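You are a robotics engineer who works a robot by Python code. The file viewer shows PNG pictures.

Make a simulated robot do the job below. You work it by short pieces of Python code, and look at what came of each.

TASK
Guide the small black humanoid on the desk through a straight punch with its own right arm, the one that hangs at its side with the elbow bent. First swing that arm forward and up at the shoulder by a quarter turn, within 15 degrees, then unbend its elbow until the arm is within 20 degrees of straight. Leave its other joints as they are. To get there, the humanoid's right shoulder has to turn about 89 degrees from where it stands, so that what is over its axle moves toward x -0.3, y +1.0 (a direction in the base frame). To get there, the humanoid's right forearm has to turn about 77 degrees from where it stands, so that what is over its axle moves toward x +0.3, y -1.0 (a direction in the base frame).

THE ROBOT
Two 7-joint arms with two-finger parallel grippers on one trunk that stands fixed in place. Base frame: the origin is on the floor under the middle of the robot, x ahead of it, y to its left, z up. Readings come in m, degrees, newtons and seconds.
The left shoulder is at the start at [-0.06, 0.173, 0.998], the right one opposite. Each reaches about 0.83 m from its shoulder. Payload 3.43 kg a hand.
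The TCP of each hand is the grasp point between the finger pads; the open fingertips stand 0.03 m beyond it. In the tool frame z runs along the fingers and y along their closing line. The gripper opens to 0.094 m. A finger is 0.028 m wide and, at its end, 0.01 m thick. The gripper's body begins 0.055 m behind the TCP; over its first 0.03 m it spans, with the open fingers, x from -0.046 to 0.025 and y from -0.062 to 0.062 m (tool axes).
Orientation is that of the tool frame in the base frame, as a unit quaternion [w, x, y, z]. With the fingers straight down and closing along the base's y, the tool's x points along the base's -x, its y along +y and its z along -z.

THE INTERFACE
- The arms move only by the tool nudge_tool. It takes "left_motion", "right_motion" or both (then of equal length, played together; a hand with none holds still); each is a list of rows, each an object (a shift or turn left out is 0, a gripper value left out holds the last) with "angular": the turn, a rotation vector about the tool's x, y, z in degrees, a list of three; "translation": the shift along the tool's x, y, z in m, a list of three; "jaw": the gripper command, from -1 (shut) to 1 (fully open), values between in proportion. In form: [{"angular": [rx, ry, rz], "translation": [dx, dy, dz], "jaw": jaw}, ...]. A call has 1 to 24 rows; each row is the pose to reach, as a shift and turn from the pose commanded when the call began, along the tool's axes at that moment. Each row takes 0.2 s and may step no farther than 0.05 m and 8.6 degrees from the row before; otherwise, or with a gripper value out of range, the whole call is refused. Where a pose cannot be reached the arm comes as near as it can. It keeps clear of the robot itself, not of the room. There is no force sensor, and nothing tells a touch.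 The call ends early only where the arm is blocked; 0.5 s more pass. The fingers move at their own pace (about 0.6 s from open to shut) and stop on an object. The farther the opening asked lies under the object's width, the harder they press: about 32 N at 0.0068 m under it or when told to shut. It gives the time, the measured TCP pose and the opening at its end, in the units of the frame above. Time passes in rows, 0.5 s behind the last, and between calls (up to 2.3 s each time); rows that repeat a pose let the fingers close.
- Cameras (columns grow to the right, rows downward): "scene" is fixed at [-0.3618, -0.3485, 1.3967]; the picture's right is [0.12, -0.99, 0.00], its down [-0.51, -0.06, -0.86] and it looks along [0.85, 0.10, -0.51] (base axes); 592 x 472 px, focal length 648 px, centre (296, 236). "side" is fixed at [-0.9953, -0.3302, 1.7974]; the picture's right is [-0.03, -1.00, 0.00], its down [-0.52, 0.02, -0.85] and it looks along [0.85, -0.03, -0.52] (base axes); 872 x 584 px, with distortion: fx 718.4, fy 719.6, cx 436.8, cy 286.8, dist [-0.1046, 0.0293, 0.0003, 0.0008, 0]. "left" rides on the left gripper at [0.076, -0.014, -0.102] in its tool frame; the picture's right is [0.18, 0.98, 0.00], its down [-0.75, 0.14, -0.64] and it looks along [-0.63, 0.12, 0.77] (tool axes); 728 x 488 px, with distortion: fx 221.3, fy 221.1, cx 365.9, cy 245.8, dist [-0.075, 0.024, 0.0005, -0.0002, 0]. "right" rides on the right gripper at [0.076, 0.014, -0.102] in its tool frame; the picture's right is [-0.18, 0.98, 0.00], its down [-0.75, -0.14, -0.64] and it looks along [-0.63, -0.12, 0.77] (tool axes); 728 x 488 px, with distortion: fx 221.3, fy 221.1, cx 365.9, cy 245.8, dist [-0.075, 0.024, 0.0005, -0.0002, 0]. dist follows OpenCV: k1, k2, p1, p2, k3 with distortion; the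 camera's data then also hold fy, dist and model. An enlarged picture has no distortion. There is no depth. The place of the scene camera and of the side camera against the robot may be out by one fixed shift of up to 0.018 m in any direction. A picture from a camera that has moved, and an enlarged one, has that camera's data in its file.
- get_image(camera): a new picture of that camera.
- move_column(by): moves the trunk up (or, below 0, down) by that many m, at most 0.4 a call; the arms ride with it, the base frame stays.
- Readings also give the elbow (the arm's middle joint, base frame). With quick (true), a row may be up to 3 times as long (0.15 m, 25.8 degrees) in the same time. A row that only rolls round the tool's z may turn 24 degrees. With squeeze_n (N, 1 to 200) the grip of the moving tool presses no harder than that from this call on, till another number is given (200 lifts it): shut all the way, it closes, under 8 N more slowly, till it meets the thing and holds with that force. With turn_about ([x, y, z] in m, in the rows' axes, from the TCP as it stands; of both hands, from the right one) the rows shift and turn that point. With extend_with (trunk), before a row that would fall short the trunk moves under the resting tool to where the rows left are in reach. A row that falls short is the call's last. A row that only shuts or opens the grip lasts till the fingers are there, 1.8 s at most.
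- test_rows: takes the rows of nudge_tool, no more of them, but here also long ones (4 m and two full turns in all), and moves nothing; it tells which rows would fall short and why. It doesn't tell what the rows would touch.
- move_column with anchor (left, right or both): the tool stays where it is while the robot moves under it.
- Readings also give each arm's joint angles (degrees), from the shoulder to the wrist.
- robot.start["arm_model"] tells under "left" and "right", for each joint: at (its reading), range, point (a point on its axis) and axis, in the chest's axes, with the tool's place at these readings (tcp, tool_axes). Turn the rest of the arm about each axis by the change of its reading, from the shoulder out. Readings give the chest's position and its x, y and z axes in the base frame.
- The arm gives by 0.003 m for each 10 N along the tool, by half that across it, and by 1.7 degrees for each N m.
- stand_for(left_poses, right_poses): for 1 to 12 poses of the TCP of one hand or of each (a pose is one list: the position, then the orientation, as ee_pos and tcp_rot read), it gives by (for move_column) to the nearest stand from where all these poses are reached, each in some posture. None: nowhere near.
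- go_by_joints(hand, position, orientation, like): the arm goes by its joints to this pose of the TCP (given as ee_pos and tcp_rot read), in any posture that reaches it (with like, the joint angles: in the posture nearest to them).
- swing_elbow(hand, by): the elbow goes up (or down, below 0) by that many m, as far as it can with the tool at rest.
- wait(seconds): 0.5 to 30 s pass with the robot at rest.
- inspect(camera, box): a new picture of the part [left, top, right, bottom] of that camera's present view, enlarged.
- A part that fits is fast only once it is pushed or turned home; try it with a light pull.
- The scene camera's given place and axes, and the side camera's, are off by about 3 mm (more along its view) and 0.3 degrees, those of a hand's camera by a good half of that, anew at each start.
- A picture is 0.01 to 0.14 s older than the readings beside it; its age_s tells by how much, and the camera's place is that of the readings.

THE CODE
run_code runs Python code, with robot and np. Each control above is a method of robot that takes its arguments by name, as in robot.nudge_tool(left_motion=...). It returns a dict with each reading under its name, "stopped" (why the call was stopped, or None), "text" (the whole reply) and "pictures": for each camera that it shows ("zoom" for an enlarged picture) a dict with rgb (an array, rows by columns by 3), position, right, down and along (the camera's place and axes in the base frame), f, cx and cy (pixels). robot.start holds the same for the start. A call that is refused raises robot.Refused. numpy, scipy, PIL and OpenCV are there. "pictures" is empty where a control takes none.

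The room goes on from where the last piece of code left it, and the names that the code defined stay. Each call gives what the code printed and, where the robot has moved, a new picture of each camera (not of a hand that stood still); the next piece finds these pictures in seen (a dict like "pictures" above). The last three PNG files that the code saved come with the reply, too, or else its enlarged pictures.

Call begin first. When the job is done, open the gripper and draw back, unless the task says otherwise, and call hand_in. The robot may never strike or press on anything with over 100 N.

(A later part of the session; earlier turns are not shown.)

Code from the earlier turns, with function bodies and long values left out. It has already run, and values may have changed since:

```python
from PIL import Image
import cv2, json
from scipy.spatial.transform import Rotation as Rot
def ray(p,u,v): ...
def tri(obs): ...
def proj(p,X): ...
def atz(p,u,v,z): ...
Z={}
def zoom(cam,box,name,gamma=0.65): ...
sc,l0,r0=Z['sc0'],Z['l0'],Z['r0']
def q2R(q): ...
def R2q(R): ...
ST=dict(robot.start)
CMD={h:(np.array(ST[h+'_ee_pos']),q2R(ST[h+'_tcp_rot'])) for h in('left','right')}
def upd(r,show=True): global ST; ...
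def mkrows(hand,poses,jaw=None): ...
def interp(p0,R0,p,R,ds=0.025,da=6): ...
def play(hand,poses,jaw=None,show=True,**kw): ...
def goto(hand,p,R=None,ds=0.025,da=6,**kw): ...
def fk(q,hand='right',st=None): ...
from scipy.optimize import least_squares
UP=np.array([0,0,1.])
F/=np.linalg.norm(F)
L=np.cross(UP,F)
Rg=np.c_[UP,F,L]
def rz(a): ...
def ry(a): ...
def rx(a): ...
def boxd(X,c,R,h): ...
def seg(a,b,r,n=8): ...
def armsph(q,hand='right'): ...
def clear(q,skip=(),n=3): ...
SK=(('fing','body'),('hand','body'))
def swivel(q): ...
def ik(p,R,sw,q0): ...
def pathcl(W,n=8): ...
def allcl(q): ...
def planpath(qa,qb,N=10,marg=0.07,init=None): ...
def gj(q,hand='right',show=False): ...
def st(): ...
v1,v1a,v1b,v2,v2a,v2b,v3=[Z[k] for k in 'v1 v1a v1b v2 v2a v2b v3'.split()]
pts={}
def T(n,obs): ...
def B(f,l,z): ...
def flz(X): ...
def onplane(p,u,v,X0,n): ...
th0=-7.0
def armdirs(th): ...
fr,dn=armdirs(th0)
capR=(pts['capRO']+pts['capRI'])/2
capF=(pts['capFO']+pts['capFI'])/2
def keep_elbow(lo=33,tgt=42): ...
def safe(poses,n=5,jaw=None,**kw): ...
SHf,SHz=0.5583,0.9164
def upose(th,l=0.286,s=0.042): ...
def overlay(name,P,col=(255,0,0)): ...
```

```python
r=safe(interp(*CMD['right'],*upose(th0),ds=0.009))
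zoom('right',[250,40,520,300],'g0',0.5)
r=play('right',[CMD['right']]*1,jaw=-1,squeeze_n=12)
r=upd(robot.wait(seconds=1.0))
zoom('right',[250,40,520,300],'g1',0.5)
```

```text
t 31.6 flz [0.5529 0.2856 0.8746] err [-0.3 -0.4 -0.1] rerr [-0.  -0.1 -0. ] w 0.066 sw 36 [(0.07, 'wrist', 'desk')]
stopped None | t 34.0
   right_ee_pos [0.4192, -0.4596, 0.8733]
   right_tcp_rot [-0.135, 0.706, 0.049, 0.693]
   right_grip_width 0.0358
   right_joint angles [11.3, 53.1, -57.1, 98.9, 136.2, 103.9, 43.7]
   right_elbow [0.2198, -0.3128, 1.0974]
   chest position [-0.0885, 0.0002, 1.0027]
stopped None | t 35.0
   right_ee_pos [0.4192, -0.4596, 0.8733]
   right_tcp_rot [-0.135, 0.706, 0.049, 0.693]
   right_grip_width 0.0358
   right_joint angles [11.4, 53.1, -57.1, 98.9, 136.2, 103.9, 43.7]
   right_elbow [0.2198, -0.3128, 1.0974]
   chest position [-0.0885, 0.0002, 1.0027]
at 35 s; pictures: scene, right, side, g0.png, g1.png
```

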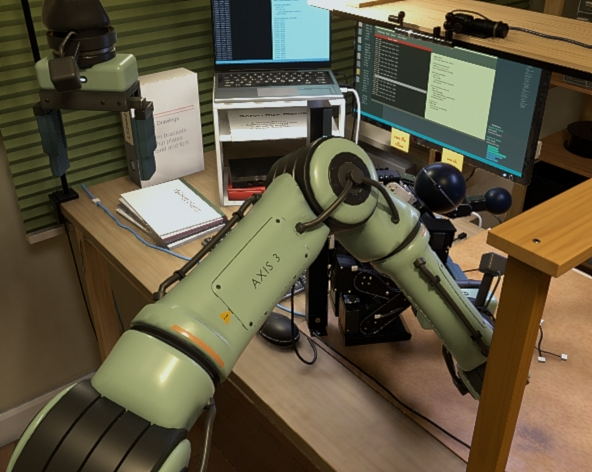

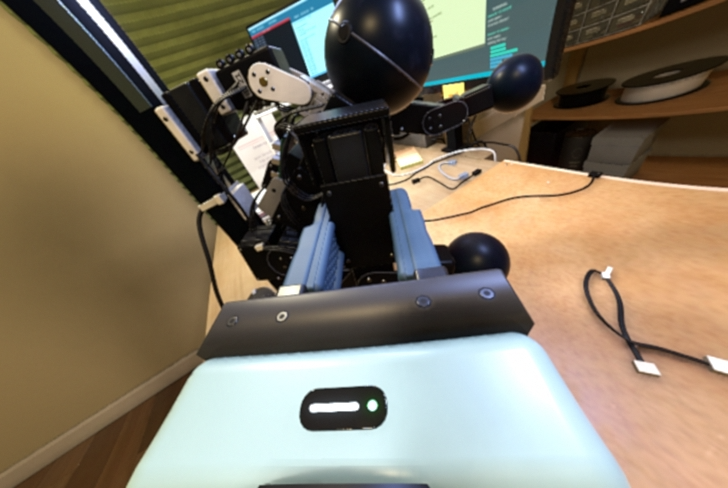

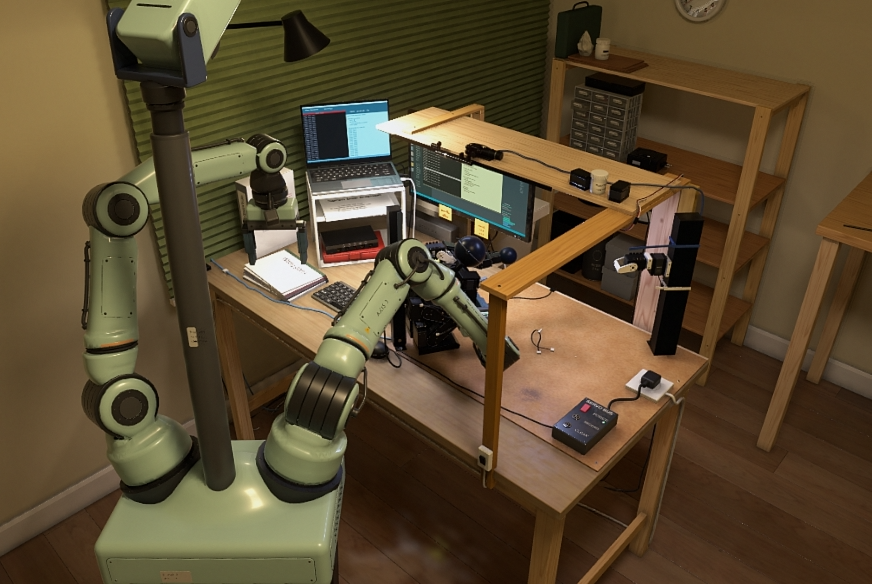

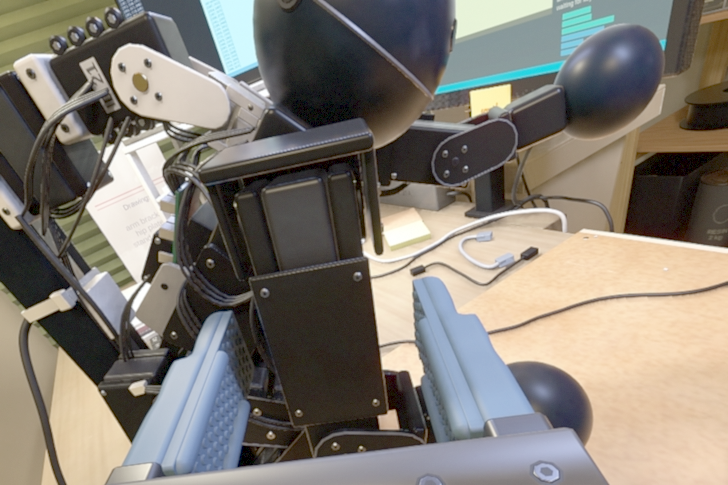

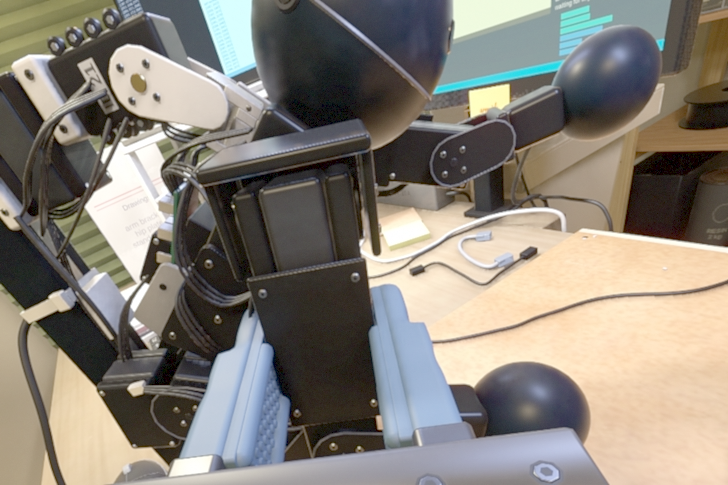

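```python
bodypts=[pts['ear'],pts['Lelb'],pts['thigh screw'],pts['torso screw'],pts['Lfist'],pts['pservo screw']]
def armpts(th):
    Rr=Rot.from_rotvec(-L*np.radians(th-th0)).as_matrix();c=B(SHf,0,SHz)
    return [c+Rr@(pts[k]-c) for k in 'RU FU RL FL elb capFO capRO fist'.split()]
print(flz(armpts(82)[4]))
r=safe([upose(t) for t in (-2,3,8,13)],n=4)
zoom('right',[250,40,520,300],'s1',0.5);overlay('s1',bodypts+armpts(13))
import os;os.remove('s1.png')
```

```text
[0.6318 0.2733 0.9059]
t 36.2 flz [0.5666 0.2861 0.8741] err [-1.1  0.1 -1.4] rerr [ 0.1 -0.1  0.3] w 0.0363 sw 30 [(0.071, 'wrist', 'desk')]
  elbow swung -0.024 swivel 30 -> 42 None
at 37 s; pictures: scene, right, side, s1_o.png
```

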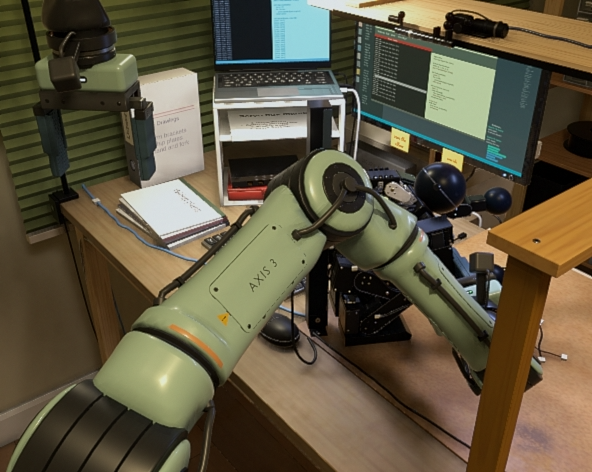

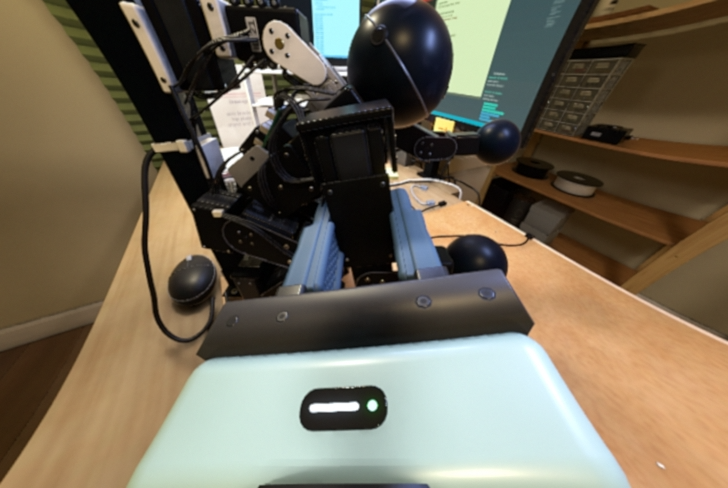

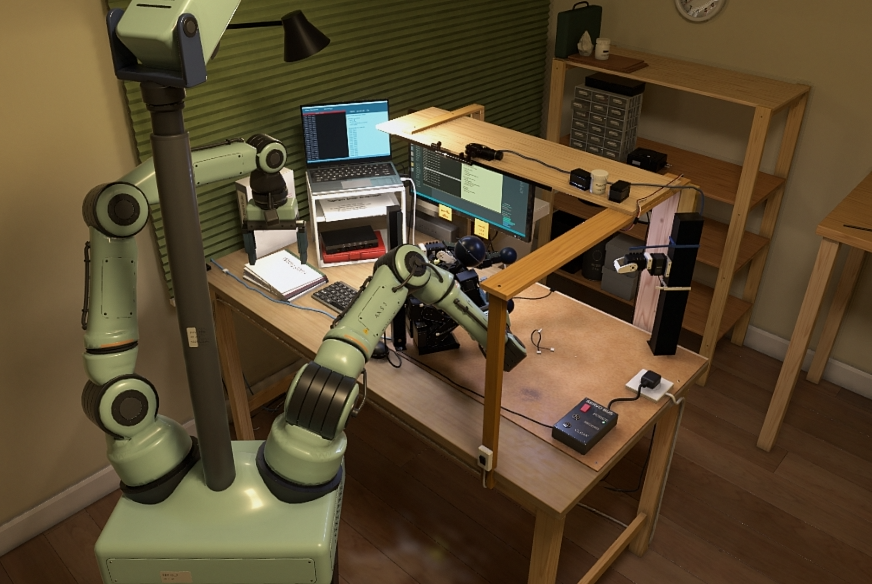

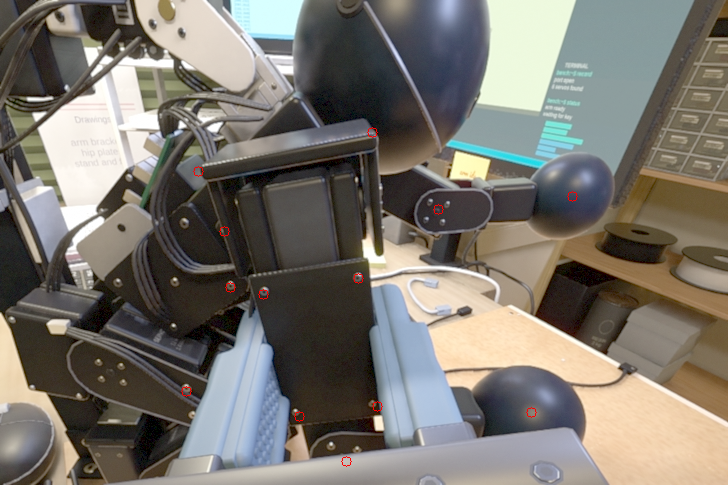

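```python
r=safe([upose(t) for t in np.linspace(13,49,7)[1:]],n=3)
zoom('right',[250,40,520,300],'s2',0.5);overlay('s2',bodypts+armpts(49));os.remove('s2.png')
```

```text
t 38.1 flz [0.5802 0.286  0.881 ] err [0.2 0.  0.6] rerr [0.4 0.  0.3] w 0.0363 sw 37 [(0.068, 'hand', 'desk')]
t 39.4 flz [0.5895 0.2862 0.8875] err [-0.5  0.2 -1.3] rerr [ 0.1 -0.1  0.2] w 0.0363 sw 33 [(0.067, 'hand', 'desk')]
  elbow swung -0.019 swivel 33 -> 42 None
at 40 s; pictures: scene, right, side, s2_o.png
```

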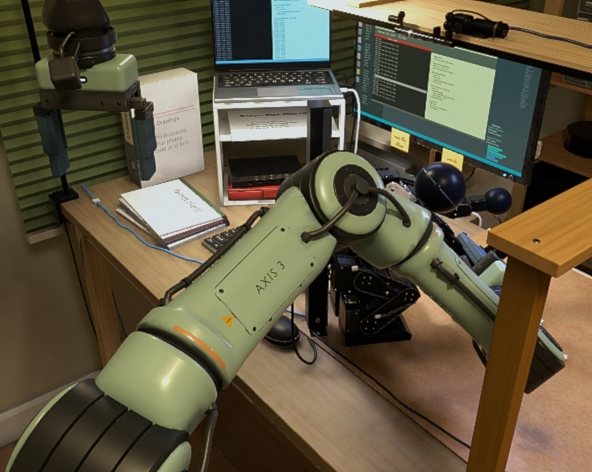

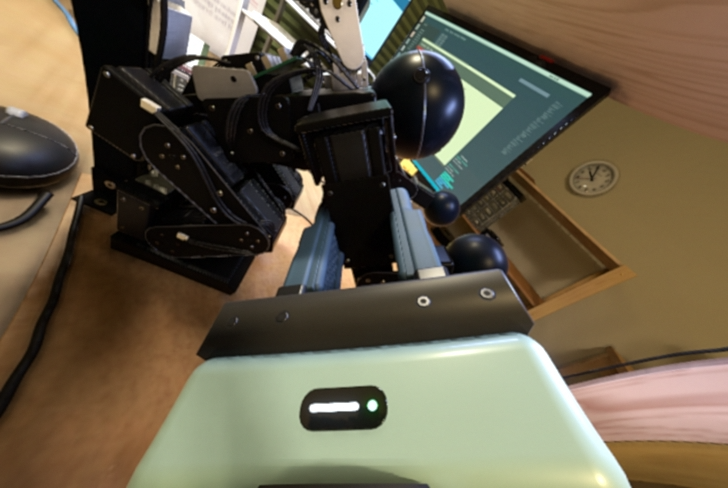

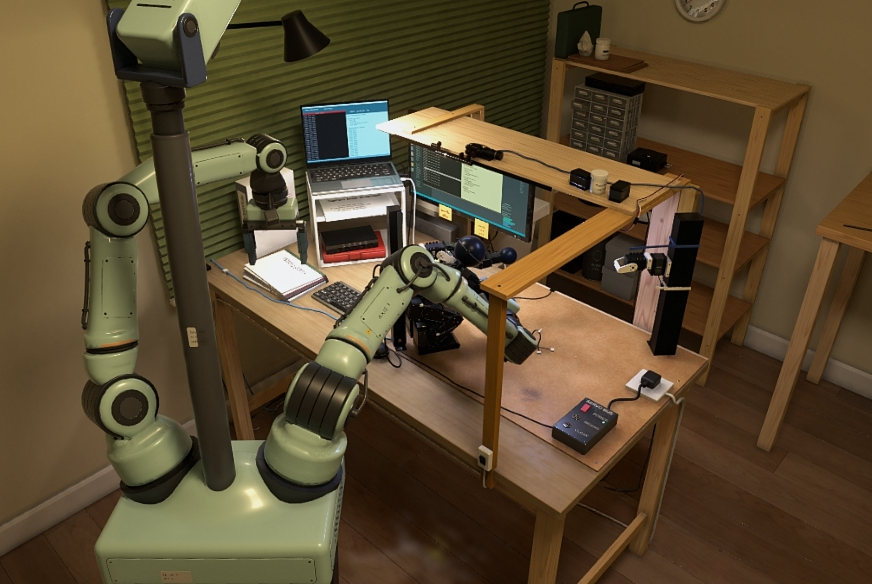

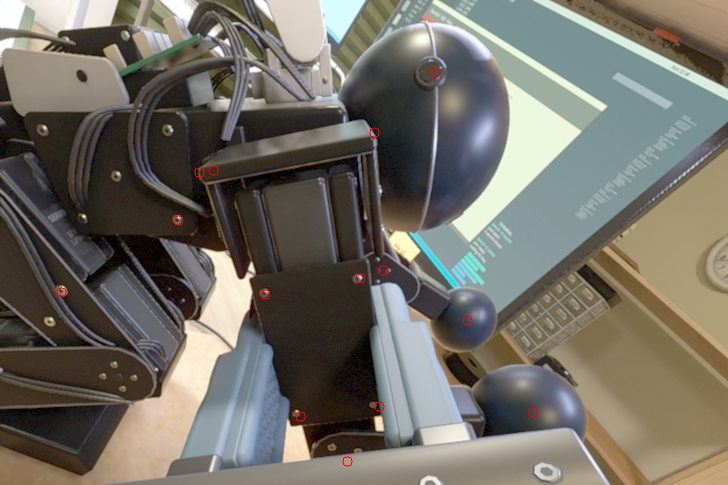

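```python
r=safe([upose(t) for t in np.linspace(49,83.5,7)[1:]],n=3)
zoom('right',[250,40,520,300],'s3',0.5);overlay('s3',bodypts+armpts(83.5));os.remove('s3.png')
```

```text
t 41.2 flz [0.5977 0.2867 0.8983] err [ 0.9  0.7 -1.2] rerr [ 0.6 -0.1  0.4] w 0.0366 sw 35 [(0.073, 'hand', 'desk')]
t 42.1 flz [0.6021 0.287  0.9113] err [ 2.   1.  -0.3] rerr [ 0.4 -0.1  0.6] w 0.0366 sw 34 [(0.085, 'hand', 'desk')]
at 42 s; pictures: scene, right, side, s3_o.png
```

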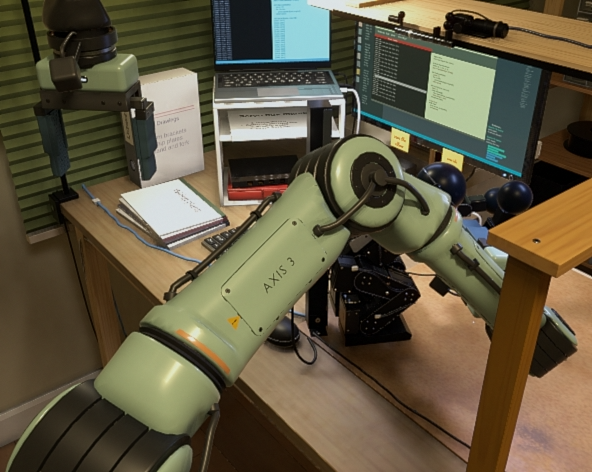

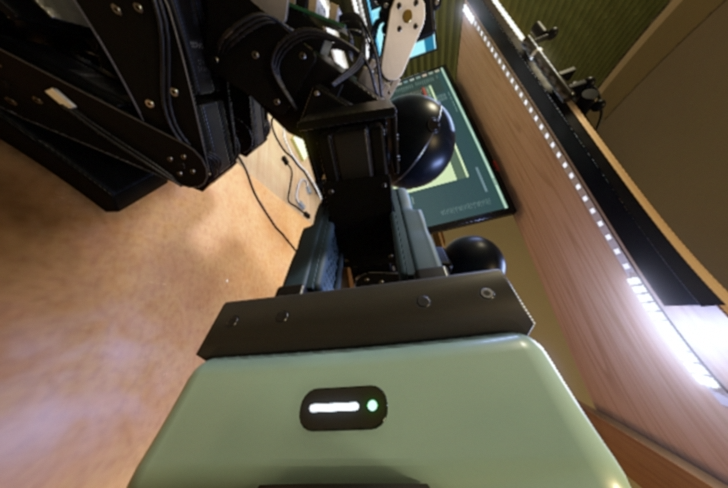

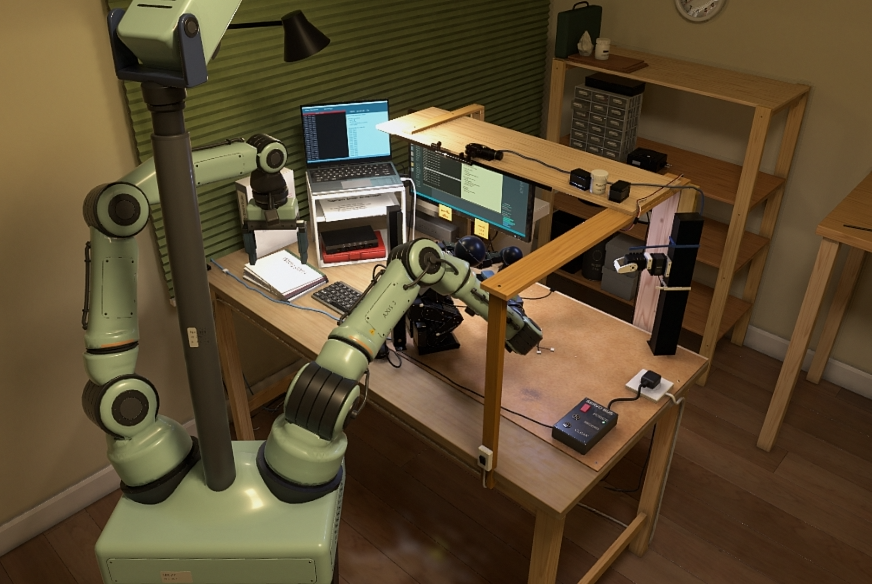

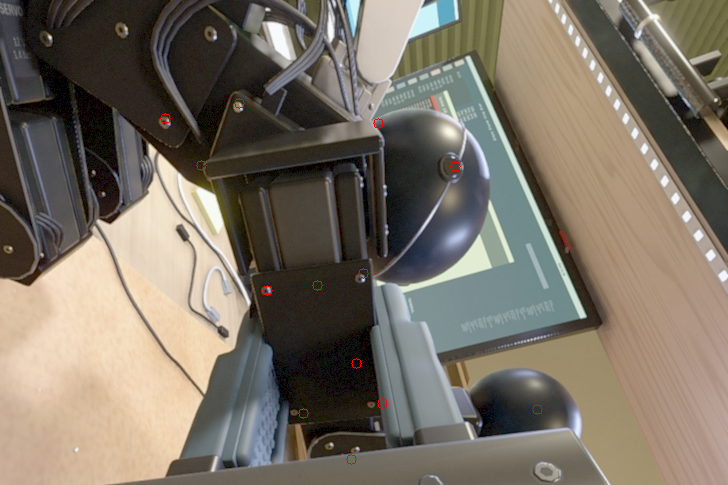

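```python
r=play('right',[CMD['right']]*3,jaw=0.4,show=False);print(ST['right_grip_width'])
keep_elbow(lo=38,tgt=45)
r=safe(interp(*CMD['right'],*upose(83.5,0.232),ds=0.018),n=3)
r=safe(interp(*CMD['right'],B(0.63,0.228,0.935),Rg@rz(-70),ds=0.02),n=3,jaw=0.9)
zoom('right',[260,100,520,290],'w1',0.5);overlay('w1',bodypts+armpts(82))
```

```text
0.0657
  elbow swung -0.023 swivel 34 -> 43 None
t 45.4 flz [0.6007 0.2302 0.9125] err [ 0.6 -1.8  0.9] rerr [-0.2 -0.2 -0.2] w 0.0657 sw 36 [(0.06, 'fore', 'post')]
t 46.4 flz [0.6295 0.2266 0.9345] err [-0.5 -1.4 -0.5] rerr [-0.1  0.1  0.2] w 0.0895 sw 28 [(0.029, 'elbow', 'beam')]
  elbow swung -0.025 swivel 28 -> 40 None
at 47 s; pictures: scene, right, side, w1.png, w1_o.png
```

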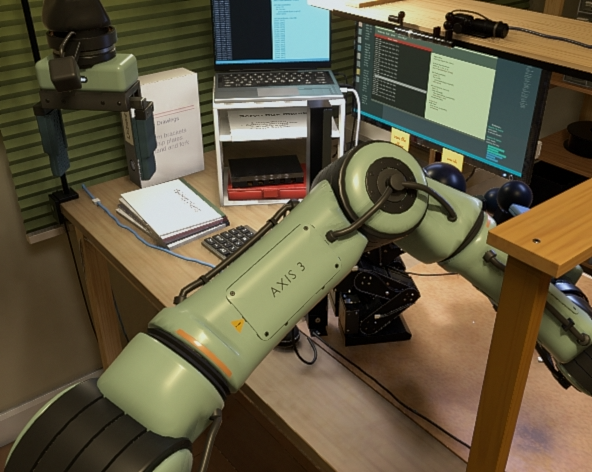

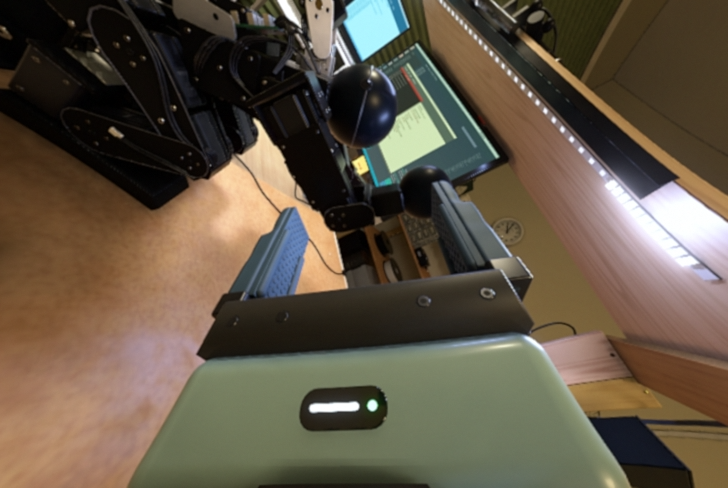

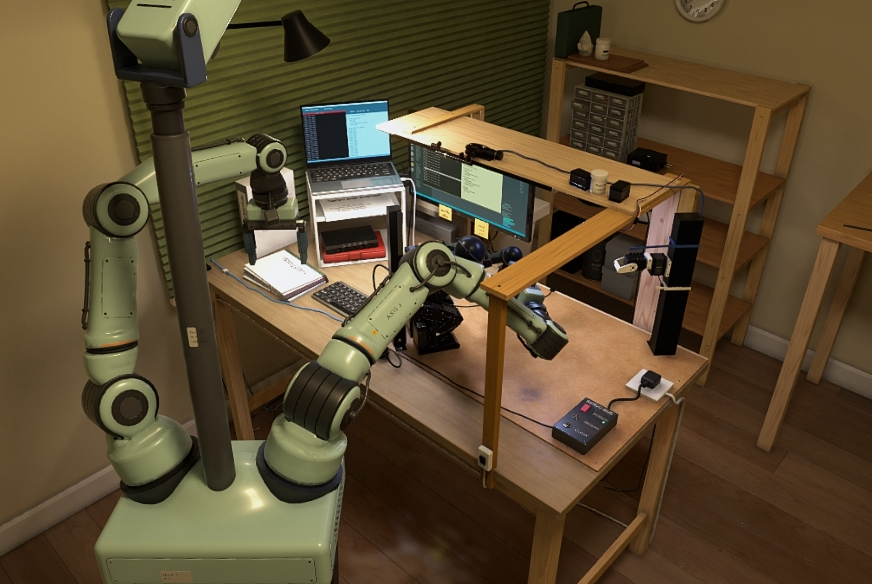

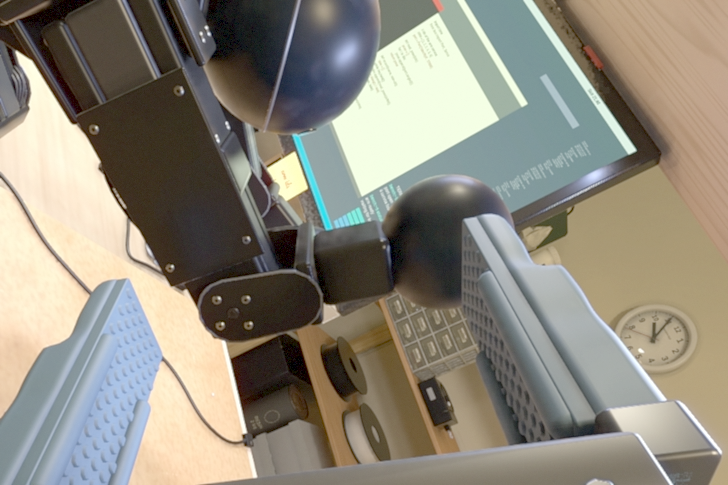

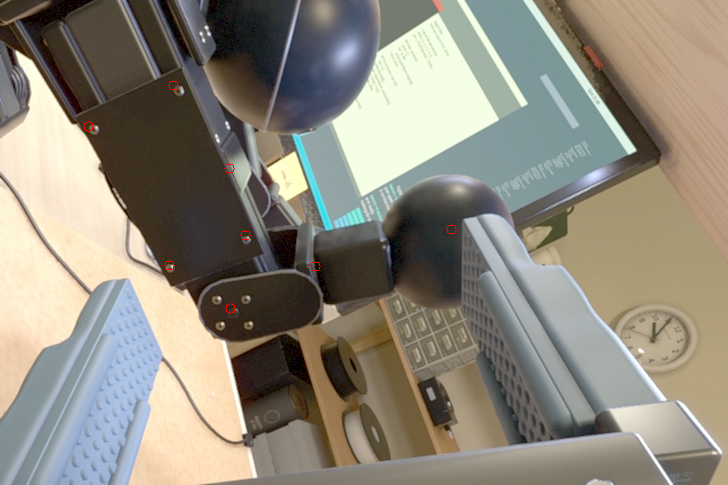

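```python
zoom('right',[315,160,470,240],'w1a',0.5)
keep_elbow(lo=44,tgt=48)
def safe(poses,n=3,jaw=None,lo=41,tgt=48,**kw):
    for i in range(0,len(poses),n):
        r=play('right',poses[i:i+n],jaw=jaw,show=False,**kw)
        q=np.array(ST['right_joint angles'])
        print('t',ST['time_s'],'flz',flz(np.array(ST['right_ee_pos'])),'err',(flz(np.array(ST['right_ee_pos'])-CMD['right'][0])*1000).round(1),'rerr',Rot.from_matrix(CMD['right'][1].T@q2R(ST['right_tcp_rot'])).as_rotvec(degrees=True).round(1),'w',ST['right_grip_width'],'sw',round(swivel(q)),q[4:].round(0),clear(q,SK,1))
        if r['stopped']: return r
        keep_elbow(lo,tgt)
    return r
p0,R0=CMD['right'];pt=B(0.65,0.228,0.955);Rt=Rg@rz(18)
poses=[(p0+(pt-p0)*t,Rg@rz(-70+88*t)) for t in np.linspace(0,1,7)[1:]]
r=safe(poses,n=2)
zoom('right',[250,130,500,290],'w2',0.5)
```

```text
elbow swung -0.018 swivel 40 -> 45 None
Traceback (most recent call last):
  File "code26", line 14, in <module>
    r=safe(poses,n=2)
  File "code26", line 6, in safe
    r=play('right',poses[i:i+n],jaw=jaw,show=False,**kw)
  File "code5", line 28, in play
    r=robot.nudge_tool(**{hand+'_motion':mkrows(hand,ch,jaw)},**kw)
Refused: row 1 steps farther than a row can; nothing moved
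at 48 s; pictures: scene, side, w1a.png
```

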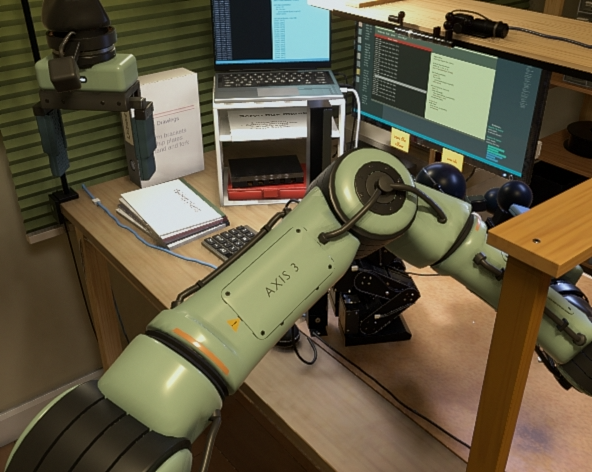

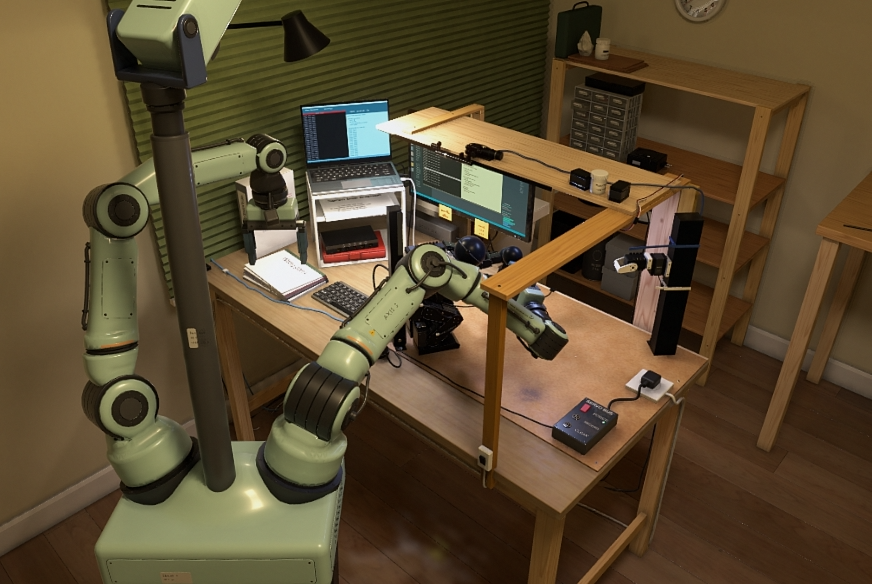

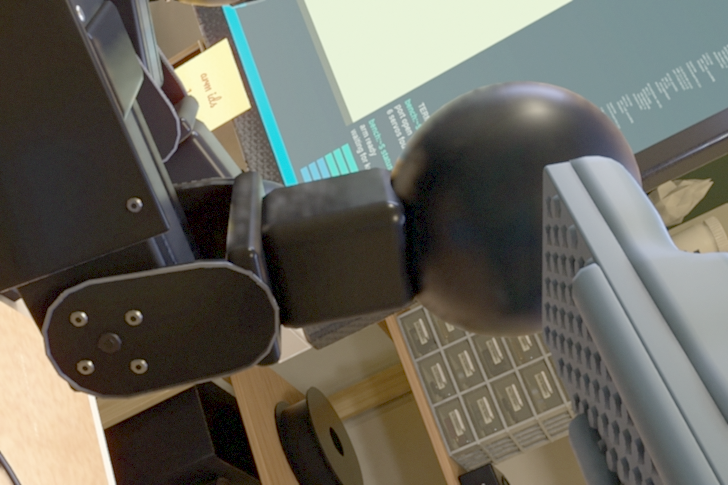

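```python
poses=[(p0+(pt-p0)*t,Rg@rz(-70+88*t)) for t in np.linspace(0,1,13)[1:]]
r=safe(poses,n=3)
zoom('right',[250,130,500,290],'w2',0.5)
```

```text
t 49.2 flz [0.6357 0.2286 0.9406] err [0.7 0.6 0.6] rerr [-0.2  0.  -0.1] w 0.0895 sw 33 [125. 102.  -1.] [(0.041, 'elbow', 'beam')]
  elbow swung -0.032 swivel 33 -> 47 None
t 51.2 flz [0.641  0.2271 0.9455] err [ 1.  -0.9  0.5] rerr [-0.4  0.2  0.2] w 0.0895 sw 34 [126. 102.  22.] [(0.04, 'elbow', 'beam')]
  elbow swung -0.03 swivel 34 -> 46 None
t 53.3 flz [0.6447 0.2284 0.952 ] err [-0.3  0.4  2. ] rerr [-0.1  0.2 -0.3] w 0.0895 sw 33 [125. 101.  45.] [(0.035, 'elbow', 'beam')]
  elbow swung -0.031 swivel 33 -> 47 None
t 55.5 flz [0.6501 0.2277 0.9553] err [ 0.1 -0.3  0.3] rerr [0.  0.2 0.1] w 0.0895 sw 34 [126. 102.  68.] [(0.036, 'elbow', 'beam')]
  elbow swung -0.028 swivel 34 -> 46 None
at 57 s; pictures: scene, right, side, w2.png
```

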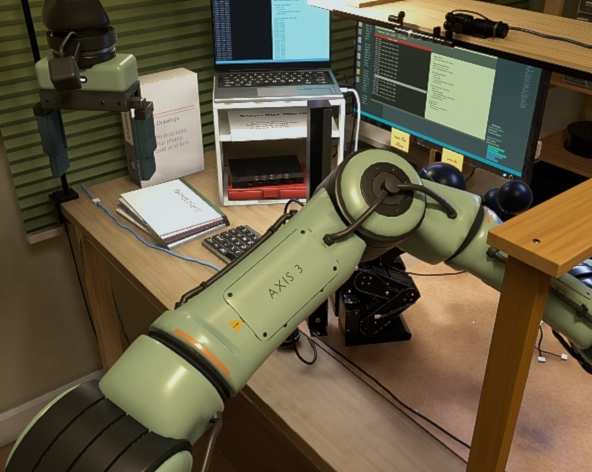

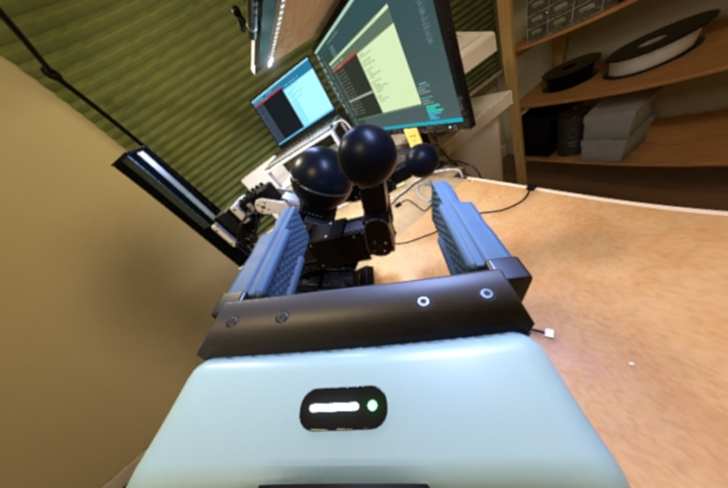

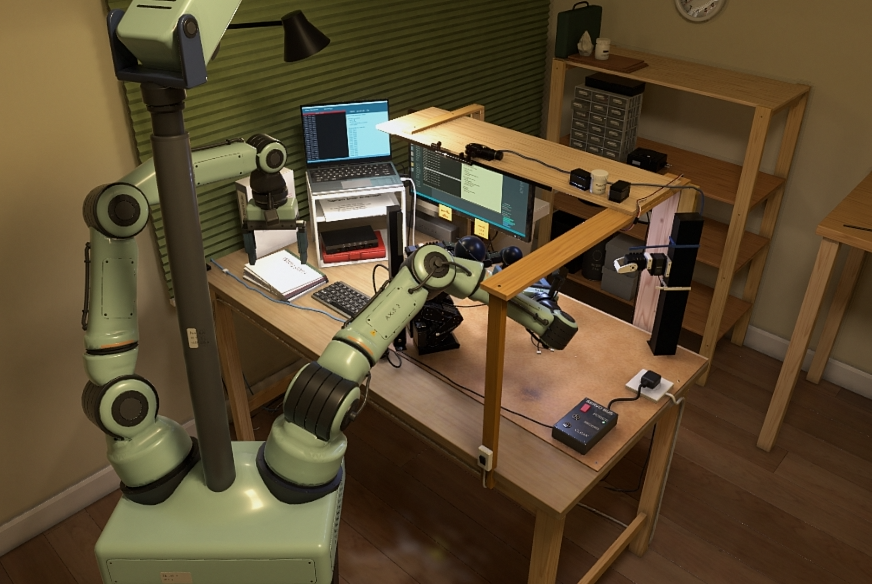

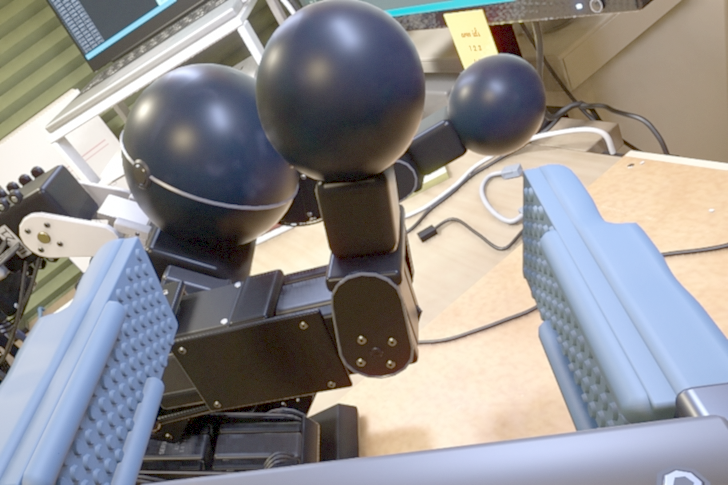

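```python
w1,w1a,w2=Z['w1'],Z['w1a'],Z['w2']
T('RU2',[(w1,94,129),(w2,217,405)])
T('FU2',[(w1,179,90),(w2,182,351)])
T('RL2',[(w1,170,268),(w2,331,384)])
T('FL2',[(w1,246,239),(w2,303,325)])
T('elb2',[(w1a,110,343),(w2,377,352)])
def sphere(p,edge):
    D=np.array([ray(p,u,v)[1] for u,v in edge]);n=np.linalg.lstsq(D,np.ones(len(D)),rcond=None)[0]
    a=n/np.linalg.norm(n);return np.array(p['position']),a,np.arccos(1/np.linalg.norm(n))
def trisph(ss):
    A=np.zeros((3,3));b=np.zeros(3)
    for o,d,_ in ss: M=np.eye(3)-np.outer(d,d);A+=M;b+=M@o
    X=np.linalg.solve(A,b);return X,[round(float(np.linalg.norm(X-o)*np.sin(al)),4) for o,d,al in ss]
s1=sphere(w1a,[(515,82),(430,118),(394,170),(430,305),(500,333),(600,113),(638,175)])
s2=sphere(w2,[(256,92),(425,90),(340,0),(283,24),(400,26),(400,154),(281,155)])
X,rr=trisph([s1,s2]);pts['fist2']=X;print(flz(X),rr)
s3=sphere(v3,[(526,135),(705,100),(640,32),(606,208),(565,58),(680,168)])
s4=sphere(v2b,[(418,390),(340,471),(268,435),(395,333),(395,447)])
X,rr=trisph([s3,s4]);pts['fist1']=X;print('orig fist',flz(X),rr)
def frame(k):
    RU,FU,RL,FL=[pts[n+k] for n in('RU','FU','RL','FL')]
    d=(RL+FL-RU-FU);d/=np.linalg.norm(d);f=(FU+FL-RU-RL);f-=d*(f@d);f/=np.linalg.norm(f);a=np.cross(f,d)
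    return d,f,a
for k,fk_ in(('','fist1'),('2','fist2')):
    d,f,a=frame(k);v=pts[fk_]-pts['elb'+k]
    print('down',flz(d),'front',flz(f),'axis',flz(a),'pitch',np.degrees(np.arctan2(d@F,-d[2])).round(1),np.degrees(np.arctan2(f[2],f@F)).round(1),'roll',np.degrees(np.arcsin(-d@L)).round(1),'fist d,f,a',np.round([v@d,v@f,v@a],4),'bend',np.degrees(np.arctan2(v@f,v@d)).round(1))
```

```text
RU2 [ 0.4298 -0.4748  0.8992] f,l,z [0.5702 0.2916 0.8992] [0.0001, 0.0001]
FU2 [ 0.4312 -0.4792  0.9268] f,l,z [0.5748 0.2918 0.9268] [0.0003, 0.0003]
RL2 [ 0.4368 -0.5194  0.8918] f,l,z [0.6151 0.2868 0.8918] [0.0001, 0.0001]
FL2 [ 0.4382 -0.5238  0.9194] f,l,z [0.6197 0.287  0.9194] [0.0001, 0.0001]
elb2 [ 0.437  -0.5429  0.9022] f,l,z [0.6378 0.2809 0.9022] [0.0, 0.0]
[0.6627 0.3024 0.9738] [0.0228, 0.023]
orig fist [0.6195 0.2953 0.8196] [0.0225, 0.0222]
down [-0.1216 -0.1095 -0.9865] front [ 0.9924  0.0058 -0.123 ] axis [-0.0192  0.994  -0.108 ] pitch -7.0 -7.1 roll 6.3 fist d,f,a [0.0118 0.0728 0.023 ] bend 80.8
down [ 0.9812 -0.1056 -0.1618] front [0.1635 0.0076 0.9865] axis [ 0.103   0.9944 -0.0247] pitch 80.6 80.6 roll 6.1 fist d,f,a [0.0105 0.0748 0.0222] bend 82.0
at 57 s; pictures: none, as the robot has not moved
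```

```python
views={'v1':0,'v1a':0,'v1b':0,'v2':1,'v2a':1,'v2b':1,'v3':2,'p0':3,'p1':4,'g0':5,'s1':6,'s2':7,'s3':8,'w1':9,'w1a':9,'w2':10}
O=[ # view, point, state, u, v
('v1b','RU',0,176,72),('v2b','RU',0,531,63),('v3','RU',0,278,337),('p0','RU',0,246,215),('p1','RU',0,269,260),('g0','RU',0,265,292),
('v1b','FU',0,366,60),('v2b','FU',0,561,186),('v3','FU',0,301,265),('p0','FU',0,342,196),('p1','FU',0,362,243),('g0','FU',0,358,276),
('v1b','RL',0,197,306),('v2b','RL',0,308,117),('v3','RL',0,402,369),('p0','RL',0,280,356),('p1','RL',0,302,388),('g0','RL',0,298,412),
('v1b','FL',0,357,296),('v2b','FL',0,358,231),('v3','FL',0,435,303),('p0','FL',0,363,343),('p1','FL',0,382,377),('g0','FL',0,376,403),
('v1b','elb',0,281,398),('v3','elb',0,473,362),('p0','elb',0,332,409),('p1','elb',0,351,435),
('w1','RU',1,94,129),('w2','RU',1,217,405),('w1','FU',1,179,90),('w2','FU',1,182,351),('w1','RL',1,170,268),('w2','RL',1,331,384),('w1','FL',1,246,239),('w2','FL',1,303,325),('w1a','elb',1,110,343),('w2','elb',1,377,352),
('v1','thigh screw',0,209,357),('v2','thigh screw',0,131,63),('p0','thigh screw',0,230,380),('p1','thigh screw',0,258,397),('g0','thigh screw',0,257,412),('s1','thigh screw',0,186,389),('s2','thigh screw',0,61,290),
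('v1','thigh screw2',0,221,386),('v2','thigh screw2',0,84,83),('p0','thigh screw2',0,246,411),('p1','thigh screw2',0,272,422),('g0','thigh screw2',0,270,435),('s2','thigh screw2',0,50,321),
('v2a','torso screw',0,99,109),('v1a','torso screw',0,182,419),('s1','torso screw',0,230,285),('s2','torso screw',0,179,219),('s3','torso screw',0,165,122),
('v2a','pservo screw',0,238,95),('v1a','pservo screw',0,159,318),('s3','pservo screw',0,238,105),
('v1a','Lelb',0,645,79),('v3','Lelb',0,323,12),('p0','Lelb',0,462,94),('p1','Lelb',0,468,133),('g0','Lelb',0,455,161),('s1','Lelb',0,438,210),
('v2a','ear',0,627,161),('v3','ear',0,116,165),('s2','ear',0,430,72),('s3','ear',0,450,166),('w2','ear',0,142,175)]
names=sorted({o[1] for o in O});NV=11
def corr(p,m,e=np.zeros(6)):
    C=np.c_[p['right'],p['down'],p['along']]
    C2=Rot.from_rotvec(np.radians(e[3:])).as_matrix()@C@Rot.from_rotvec(np.radians(m[3:])).as_matrix()
    return {**p,'position':np.array(p['position'])+C@m[:3]*1e-3+e[:3]*1e-3,'right':C2[:,0],'down':C2[:,1],'along':C2[:,2]}
def unpack(x):
    return x[:6],x[6:6+6*NV].reshape(NV,6),x[6+6*NV:12+6*NV],{n:pts[n]+x[12+6*NV+3*i:15+6*NV+3*i]*1e-3 for i,n in enumerate(names)}
def move(X,s):
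    c=B(SHf+s[0]*1e-3,0.306,SHz+s[1]*1e-3);ax=L+F*np.radians(s[3])+UP*np.radians(s[4]);ax/=np.linalg.norm(ax)
    Rr=Rot.from_rotvec(-ax*np.radians(88+s[2])).as_matrix()@Rot.from_rotvec(armdirs(th0)[0]*np.radians(s[5])).as_matrix()
    return c+Rr@(X-c)
def res(x):
    m,E,s,P=unpack(x);r=[]
    for v,n,k,u,w in O:
        p=corr(Z[v],m,E[views[v]]);X=move(P[n],s) if k else P[n]
        r+=list((proj(p,X)[0]-[u,w])/1.2)
    return np.r_[r,m/[1.7,1.7,1.7,.17,.17,.17],(E/[.5,.5,.5,.12,.12,.12]).ravel(),s/[4,4,10,1,0.3,2]]
sol=least_squares(res,np.zeros(12+6*NV+3*len(names)))
M,E,s,P=unpack(sol.x)
print('rms',np.sqrt(np.mean(sol.fun[:2*len(O)]**2))*1.2,'mount',M.round(2),'s',s.round(2));print(E.round(2))
for n in names: print(n,flz(P[n]),flz(move(P[n],s)) if n in('RU','FU','RL','FL','elb') else '')
print([(o[:3],r.round(1)) for o,r in zip(O,sol.fun[:2*len(O)].reshape(-1,2)) if np.abs(r).max()>2])
```

```text
rms 0.662935085562686 mount [ 0.64 -0.32 -1.02  0.13 -0.11  0.01] s [ 0.37  0.89 -0.39  0.1  -0.04  0.61]
[[ 1.01  0.31  0.37  0.13  0.04 -0.01]
 [ 0.27  0.59 -0.15  0.07  0.    0.11]
 [ 0.11 -0.52 -0.3  -0.09  0.07 -0.15]
 [-0.52  0.06 -0.15 -0.06 -0.06  0.12]
 [-0.53  0.25  0.33  0.01 -0.06  0.07]
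 [-0.34 -0.52 -0.25 -0.11 -0.01 -0.04]
 [ 0.15 -0.   -0.29 -0.01  0.05  0.01]
 [ 0.14 -0.32 -0.08 -0.02 -0.01 -0.06]
 [-0.09  0.12  0.39  0.06 -0.06  0.02]
 [ 0.38 -0.66  0.03 -0.04 -0.04 -0.1 ]
 [-0.58  0.69  0.09  0.09  0.05  0.17]]
FL [0.565  0.2845 0.8569] [0.6195 0.2851 0.9211]
FU [0.5706 0.2894 0.9017] [0.5749 0.2896 0.9285]
Lelb [0.6278 0.4158 0.8914] 
RL [0.5374 0.2844 0.8605] [0.6148 0.2849 0.8937]
RU [0.5432 0.2893 0.9052] [0.5702 0.2894 0.9013]
ear [0.571  0.3568 0.9697] 
elb [0.5486 0.2785 0.8386] [0.6372 0.2793 0.9039]
pservo screw [0.5277 0.332  0.904 ] 
thigh screw [0.5015 0.3253 0.8312] 
thigh screw2 [0.5014 0.3256 0.8132] 
torso screw [0.524  0.3447 0.8755] 
[(('v3', 'elb', 0), array([ 1.2, -2. ])), (('p0', 'Lelb', 0), array([-1.3, -2.1]))]
at 57 s; pictures: none, as the robot has not moved
```

```python
def cv(v): return corr(Z[v],M,E[views[v]])
s1=sphere(cv('w1a'),[(515,82),(430,118),(394,170),(430,305),(500,333),(600,113),(638,175)])
s2=sphere(cv('w2'),[(256,92),(425,90),(340,0),(283,24),(400,26),(400,154),(281,155)])
FI,rr=trisph([s1,s2]);print('fist',flz(FI),rr)
s3=sphere(cv('v3'),[(526,135),(705,100),(640,32),(606,208),(565,58),(680,168)])
s4=sphere(cv('v2b'),[(418,390),(340,471),(268,435),(395,333),(395,447)])
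X,rr=trisph([s3,s4]);print('orig fist moved',flz(move(X,s)),rr)
for n in('RU','FU','RL','FL','elb'): pts[n+'3']=move(P[n],s)
d2,f2,a2=frame('3');print(flz(d2),flz(f2),flz(a2))
a2=L*np.cos(np.radians(6.2))+armdirs(80.6)[1]*np.sin(np.radians(6.2));a2/=np.linalg.norm(a2)
EL=pts['elb3']+a2*((FI-pts['elb3'])@a2);v=FI-EL;rad=np.linalg.norm(v)
print('elbow centre',flz(EL),'r',rad,'bend',np.degrees(np.arctan2(v@f2,v@d2)))
xg=v/rad;Rf=np.c_[xg,np.cross(a2,xg),a2]
def fpose(ph,back=0.004):
    R=Rf@rz(ph);return EL+R[:,0]*rad-a2*back,R
q=np.array(ST['right_joint angles'])
for sw in (35,45,55,65):
    for ph,b in ((0,0.06),(0,0.004),(40,0.004),(80,0.004),(80,0.06)):
        q2,e=ik(*fpose(ph,b),sw,q);print(sw,ph,b,q2.round(0),round(e,3),fk(q2)[2][3].round(3),clear(q2,SK,2))
```

```text
fist [0.6622 0.3011 0.9749] [0.0227, 0.0229]
orig fist moved [0.6624 0.3011 0.9754] [0.0232, 0.0229]
[ 0.9812 -0.0989 -0.1657] [0.1671 0.006  0.9859] [ 0.0965  0.9951 -0.0225]
elbow centre [0.6396 0.3023 0.9035] r 0.07488630234991905 bend 81.97739882580947
35 0 0.06 [ 20.  43. -60.  86. 130.  96.  70.] 0.0 [ 0.172 -0.35   1.139] [(0.044, 'fore', 'beam'), (0.059, 'elbow', 'beam')]
35 0 0.004 [ 17.  46. -59.  78. 133.  89.  74.] 0.0 [ 0.187 -0.341  1.124] [(0.074, 'fore', 'beam'), (0.075, 'elbow', 'beam')]
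35 40 0.004 [ 29.  52. -51.  64. 133.  86. 116.] 0.0 [ 0.177 -0.379  1.079] [(0.045, 'elbow', 'post'), (0.049, 'elbow', 'beam')]
35 80 0.004 [ 34.  59. -47.  56. 135.  85. 154.] 0.0 [ 0.173 -0.396  1.037] [(0.03, 'elbow', 'post'), (0.058, 'elbow', 'beam')]
35 80 0.06 [ 36.  55. -47.  66. 132.  92. 151.] 0.0 [ 0.16  -0.404  1.057] [(0.015, 'elbow', 'post'), (0.034, 'elbow', 'beam')]
45 0 0.06 [ 16.  49. -70.  86. 138. 101.  75.] 0.0 [ 0.193 -0.337  1.118] [(0.061, 'fore', 'beam'), (0.069, 'hand', 'beam')]
45 0 0.004 [ 14.  51. -69.  78. 141.  93.  78.] 0.0 [ 0.205 -0.327  1.105] [(0.087, 'fore', 'beam'), (0.087, 'wrist', 'beam')]
45 40 0.004 [ 25.  56. -62.  64. 142.  89. 120.] 0.0 [ 0.191 -0.367  1.064] [(0.066, 'elbow', 'post'), (0.072, 'elbow', 'beam')]
45 80 0.004 [ 31.  62. -57.  56. 143.  88. 158.] 0.0 [ 0.184 -0.385  1.025] [(0.049, 'elbow', 'post'), (0.071, 'upper', 'post')]
45 80 0.06 [ 32.  59. -58.  66. 140.  96. 155.] 0.0 [ 0.175 -0.392  1.042] [(0.037, 'elbow', 'post'), (0.058, 'elbow', 'beam')]
55 0 0.06 [ 14.  55. -79.  86. 146. 105.  81.] 0.0 [ 0.21  -0.325  1.093] [(0.069, 'hand', 'beam'), (0.075, 'fore', 'beam')]
55 0 0.004 [ 12.  57. -78.  78. 149.  97.  84.] 0.0 [ 0.219 -0.315  1.083] [(0.086, 'wrist', 'beam'), (0.094, 'upper', 'lefthand')]
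55 40 0.004 [ 23.  61. -72.  64. 150.  93. 125.] 0.0 [ 0.203 -0.358  1.047] [(0.085, 'elbow', 'post'), (0.095, 'elbow', 'beam')]
55 80 0.004 [ 29.  66. -67.  56. 152.  90. 162.] 0.0 [ 0.194 -0.376  1.009] [(0.066, 'elbow', 'post'), (0.072, 'hand', 'desk')]
55 80 0.06 [ 30.  64. -68.  66. 149. 100. 159.] 0.0 [ 0.187 -0.382  1.023] [(0.057, 'elbow', 'post'), (0.073, 'hand', 'desk')]
65 0 0.06 [ 13.  61. -87.  86. 155. 109.  87.] 0.0 [ 0.224 -0.316  1.065] [(0.069, 'hand', 'beam'), (0.082, 'wrist', 'beam')]
65 0 0.004 [ 11.  63. -87.  78. 158. 100.  90.] 0.0 [ 0.23  -0.306  1.058] [(0.086, 'wrist', 'beam'), (0.087, 'upper', 'lefthand')]
65 40 0.004 [ 22.  66. -81.  64. 159.  95. 130.] 0.0 [ 0.211 -0.349  1.027] [(0.102, 'elbow', 'post'), (0.105, 'upper', 'post')]
65 80 0.004 [ 27.  71. -77.  56. 161.  92. 167.] 0.0 [ 0.2   -0.368  0.992] [(0.072, 'hand', 'desk'), (0.081, 'elbow', 'post')]
65 80 0.06 [ 28.  69. -77.  66. 158. 102. 164.] 0.0 [ 0.196 -0.373  1.003] [(0.073, 'hand', 'desk'), (0.074, 'elbow', 'post')]
at 57 s; pictures: none, as the robot has not moved
```

```python
keep_elbow(48,52)
r=safe(interp(*CMD['right'],*fpose(0,0.066),ds=0.015,da=5),n=2,jaw=0.55,lo=45,tgt=52)
r=safe(interp(*CMD['right'],*fpose(0),ds=0.016),n=2,lo=45,tgt=52)
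def zo(box,name,P,g=0.5):
    zoom('right',box,name,g);Z[name]=corr(Z[name],M);overlay(name,P);os.remove(name+'.png')
fixed=[P[n] for n in('ear','Lelb','thigh screw','torso screw','pservo screw')]+[pts[n+'3'] for n in('RU','FU','RL','FL','elb')]
zo([230,120,520,310],'h0',fixed+[FI])
```

```text
elbow swung -0.014 swivel 46 -> 52 None
t 58.3 flz [0.6565 0.2348 0.9751] err [ 1.3 -0.7 -1. ] rerr [-0.   0.1 -0.1] w 0.0775 sw 48 [140. 103.  76.] [(0.064, 'fore', 'beam')]
t 59.5 flz [0.659  0.267  0.9762] err [0.6 0.6 0.7] rerr [ 0.1 -0.  -0. ] w 0.0744 sw 40 [136.  95.  74.] [(0.065, 'fore', 'beam')]
  elbow swung -0.027 swivel 40 -> 53 None
t 61.3 flz [0.6607 0.2974 0.9744] err [-1.1  0.2 -0.6] rerr [ 0.1  0.1 -0.2] w 0.0731 sw 45 [141.  93.  78.] [(0.087, 'fore', 'beam')]
  elbow swung -0.016 swivel 45 -> 51 None
at 62 s; pictures: scene, right, side, h0_o.png
```

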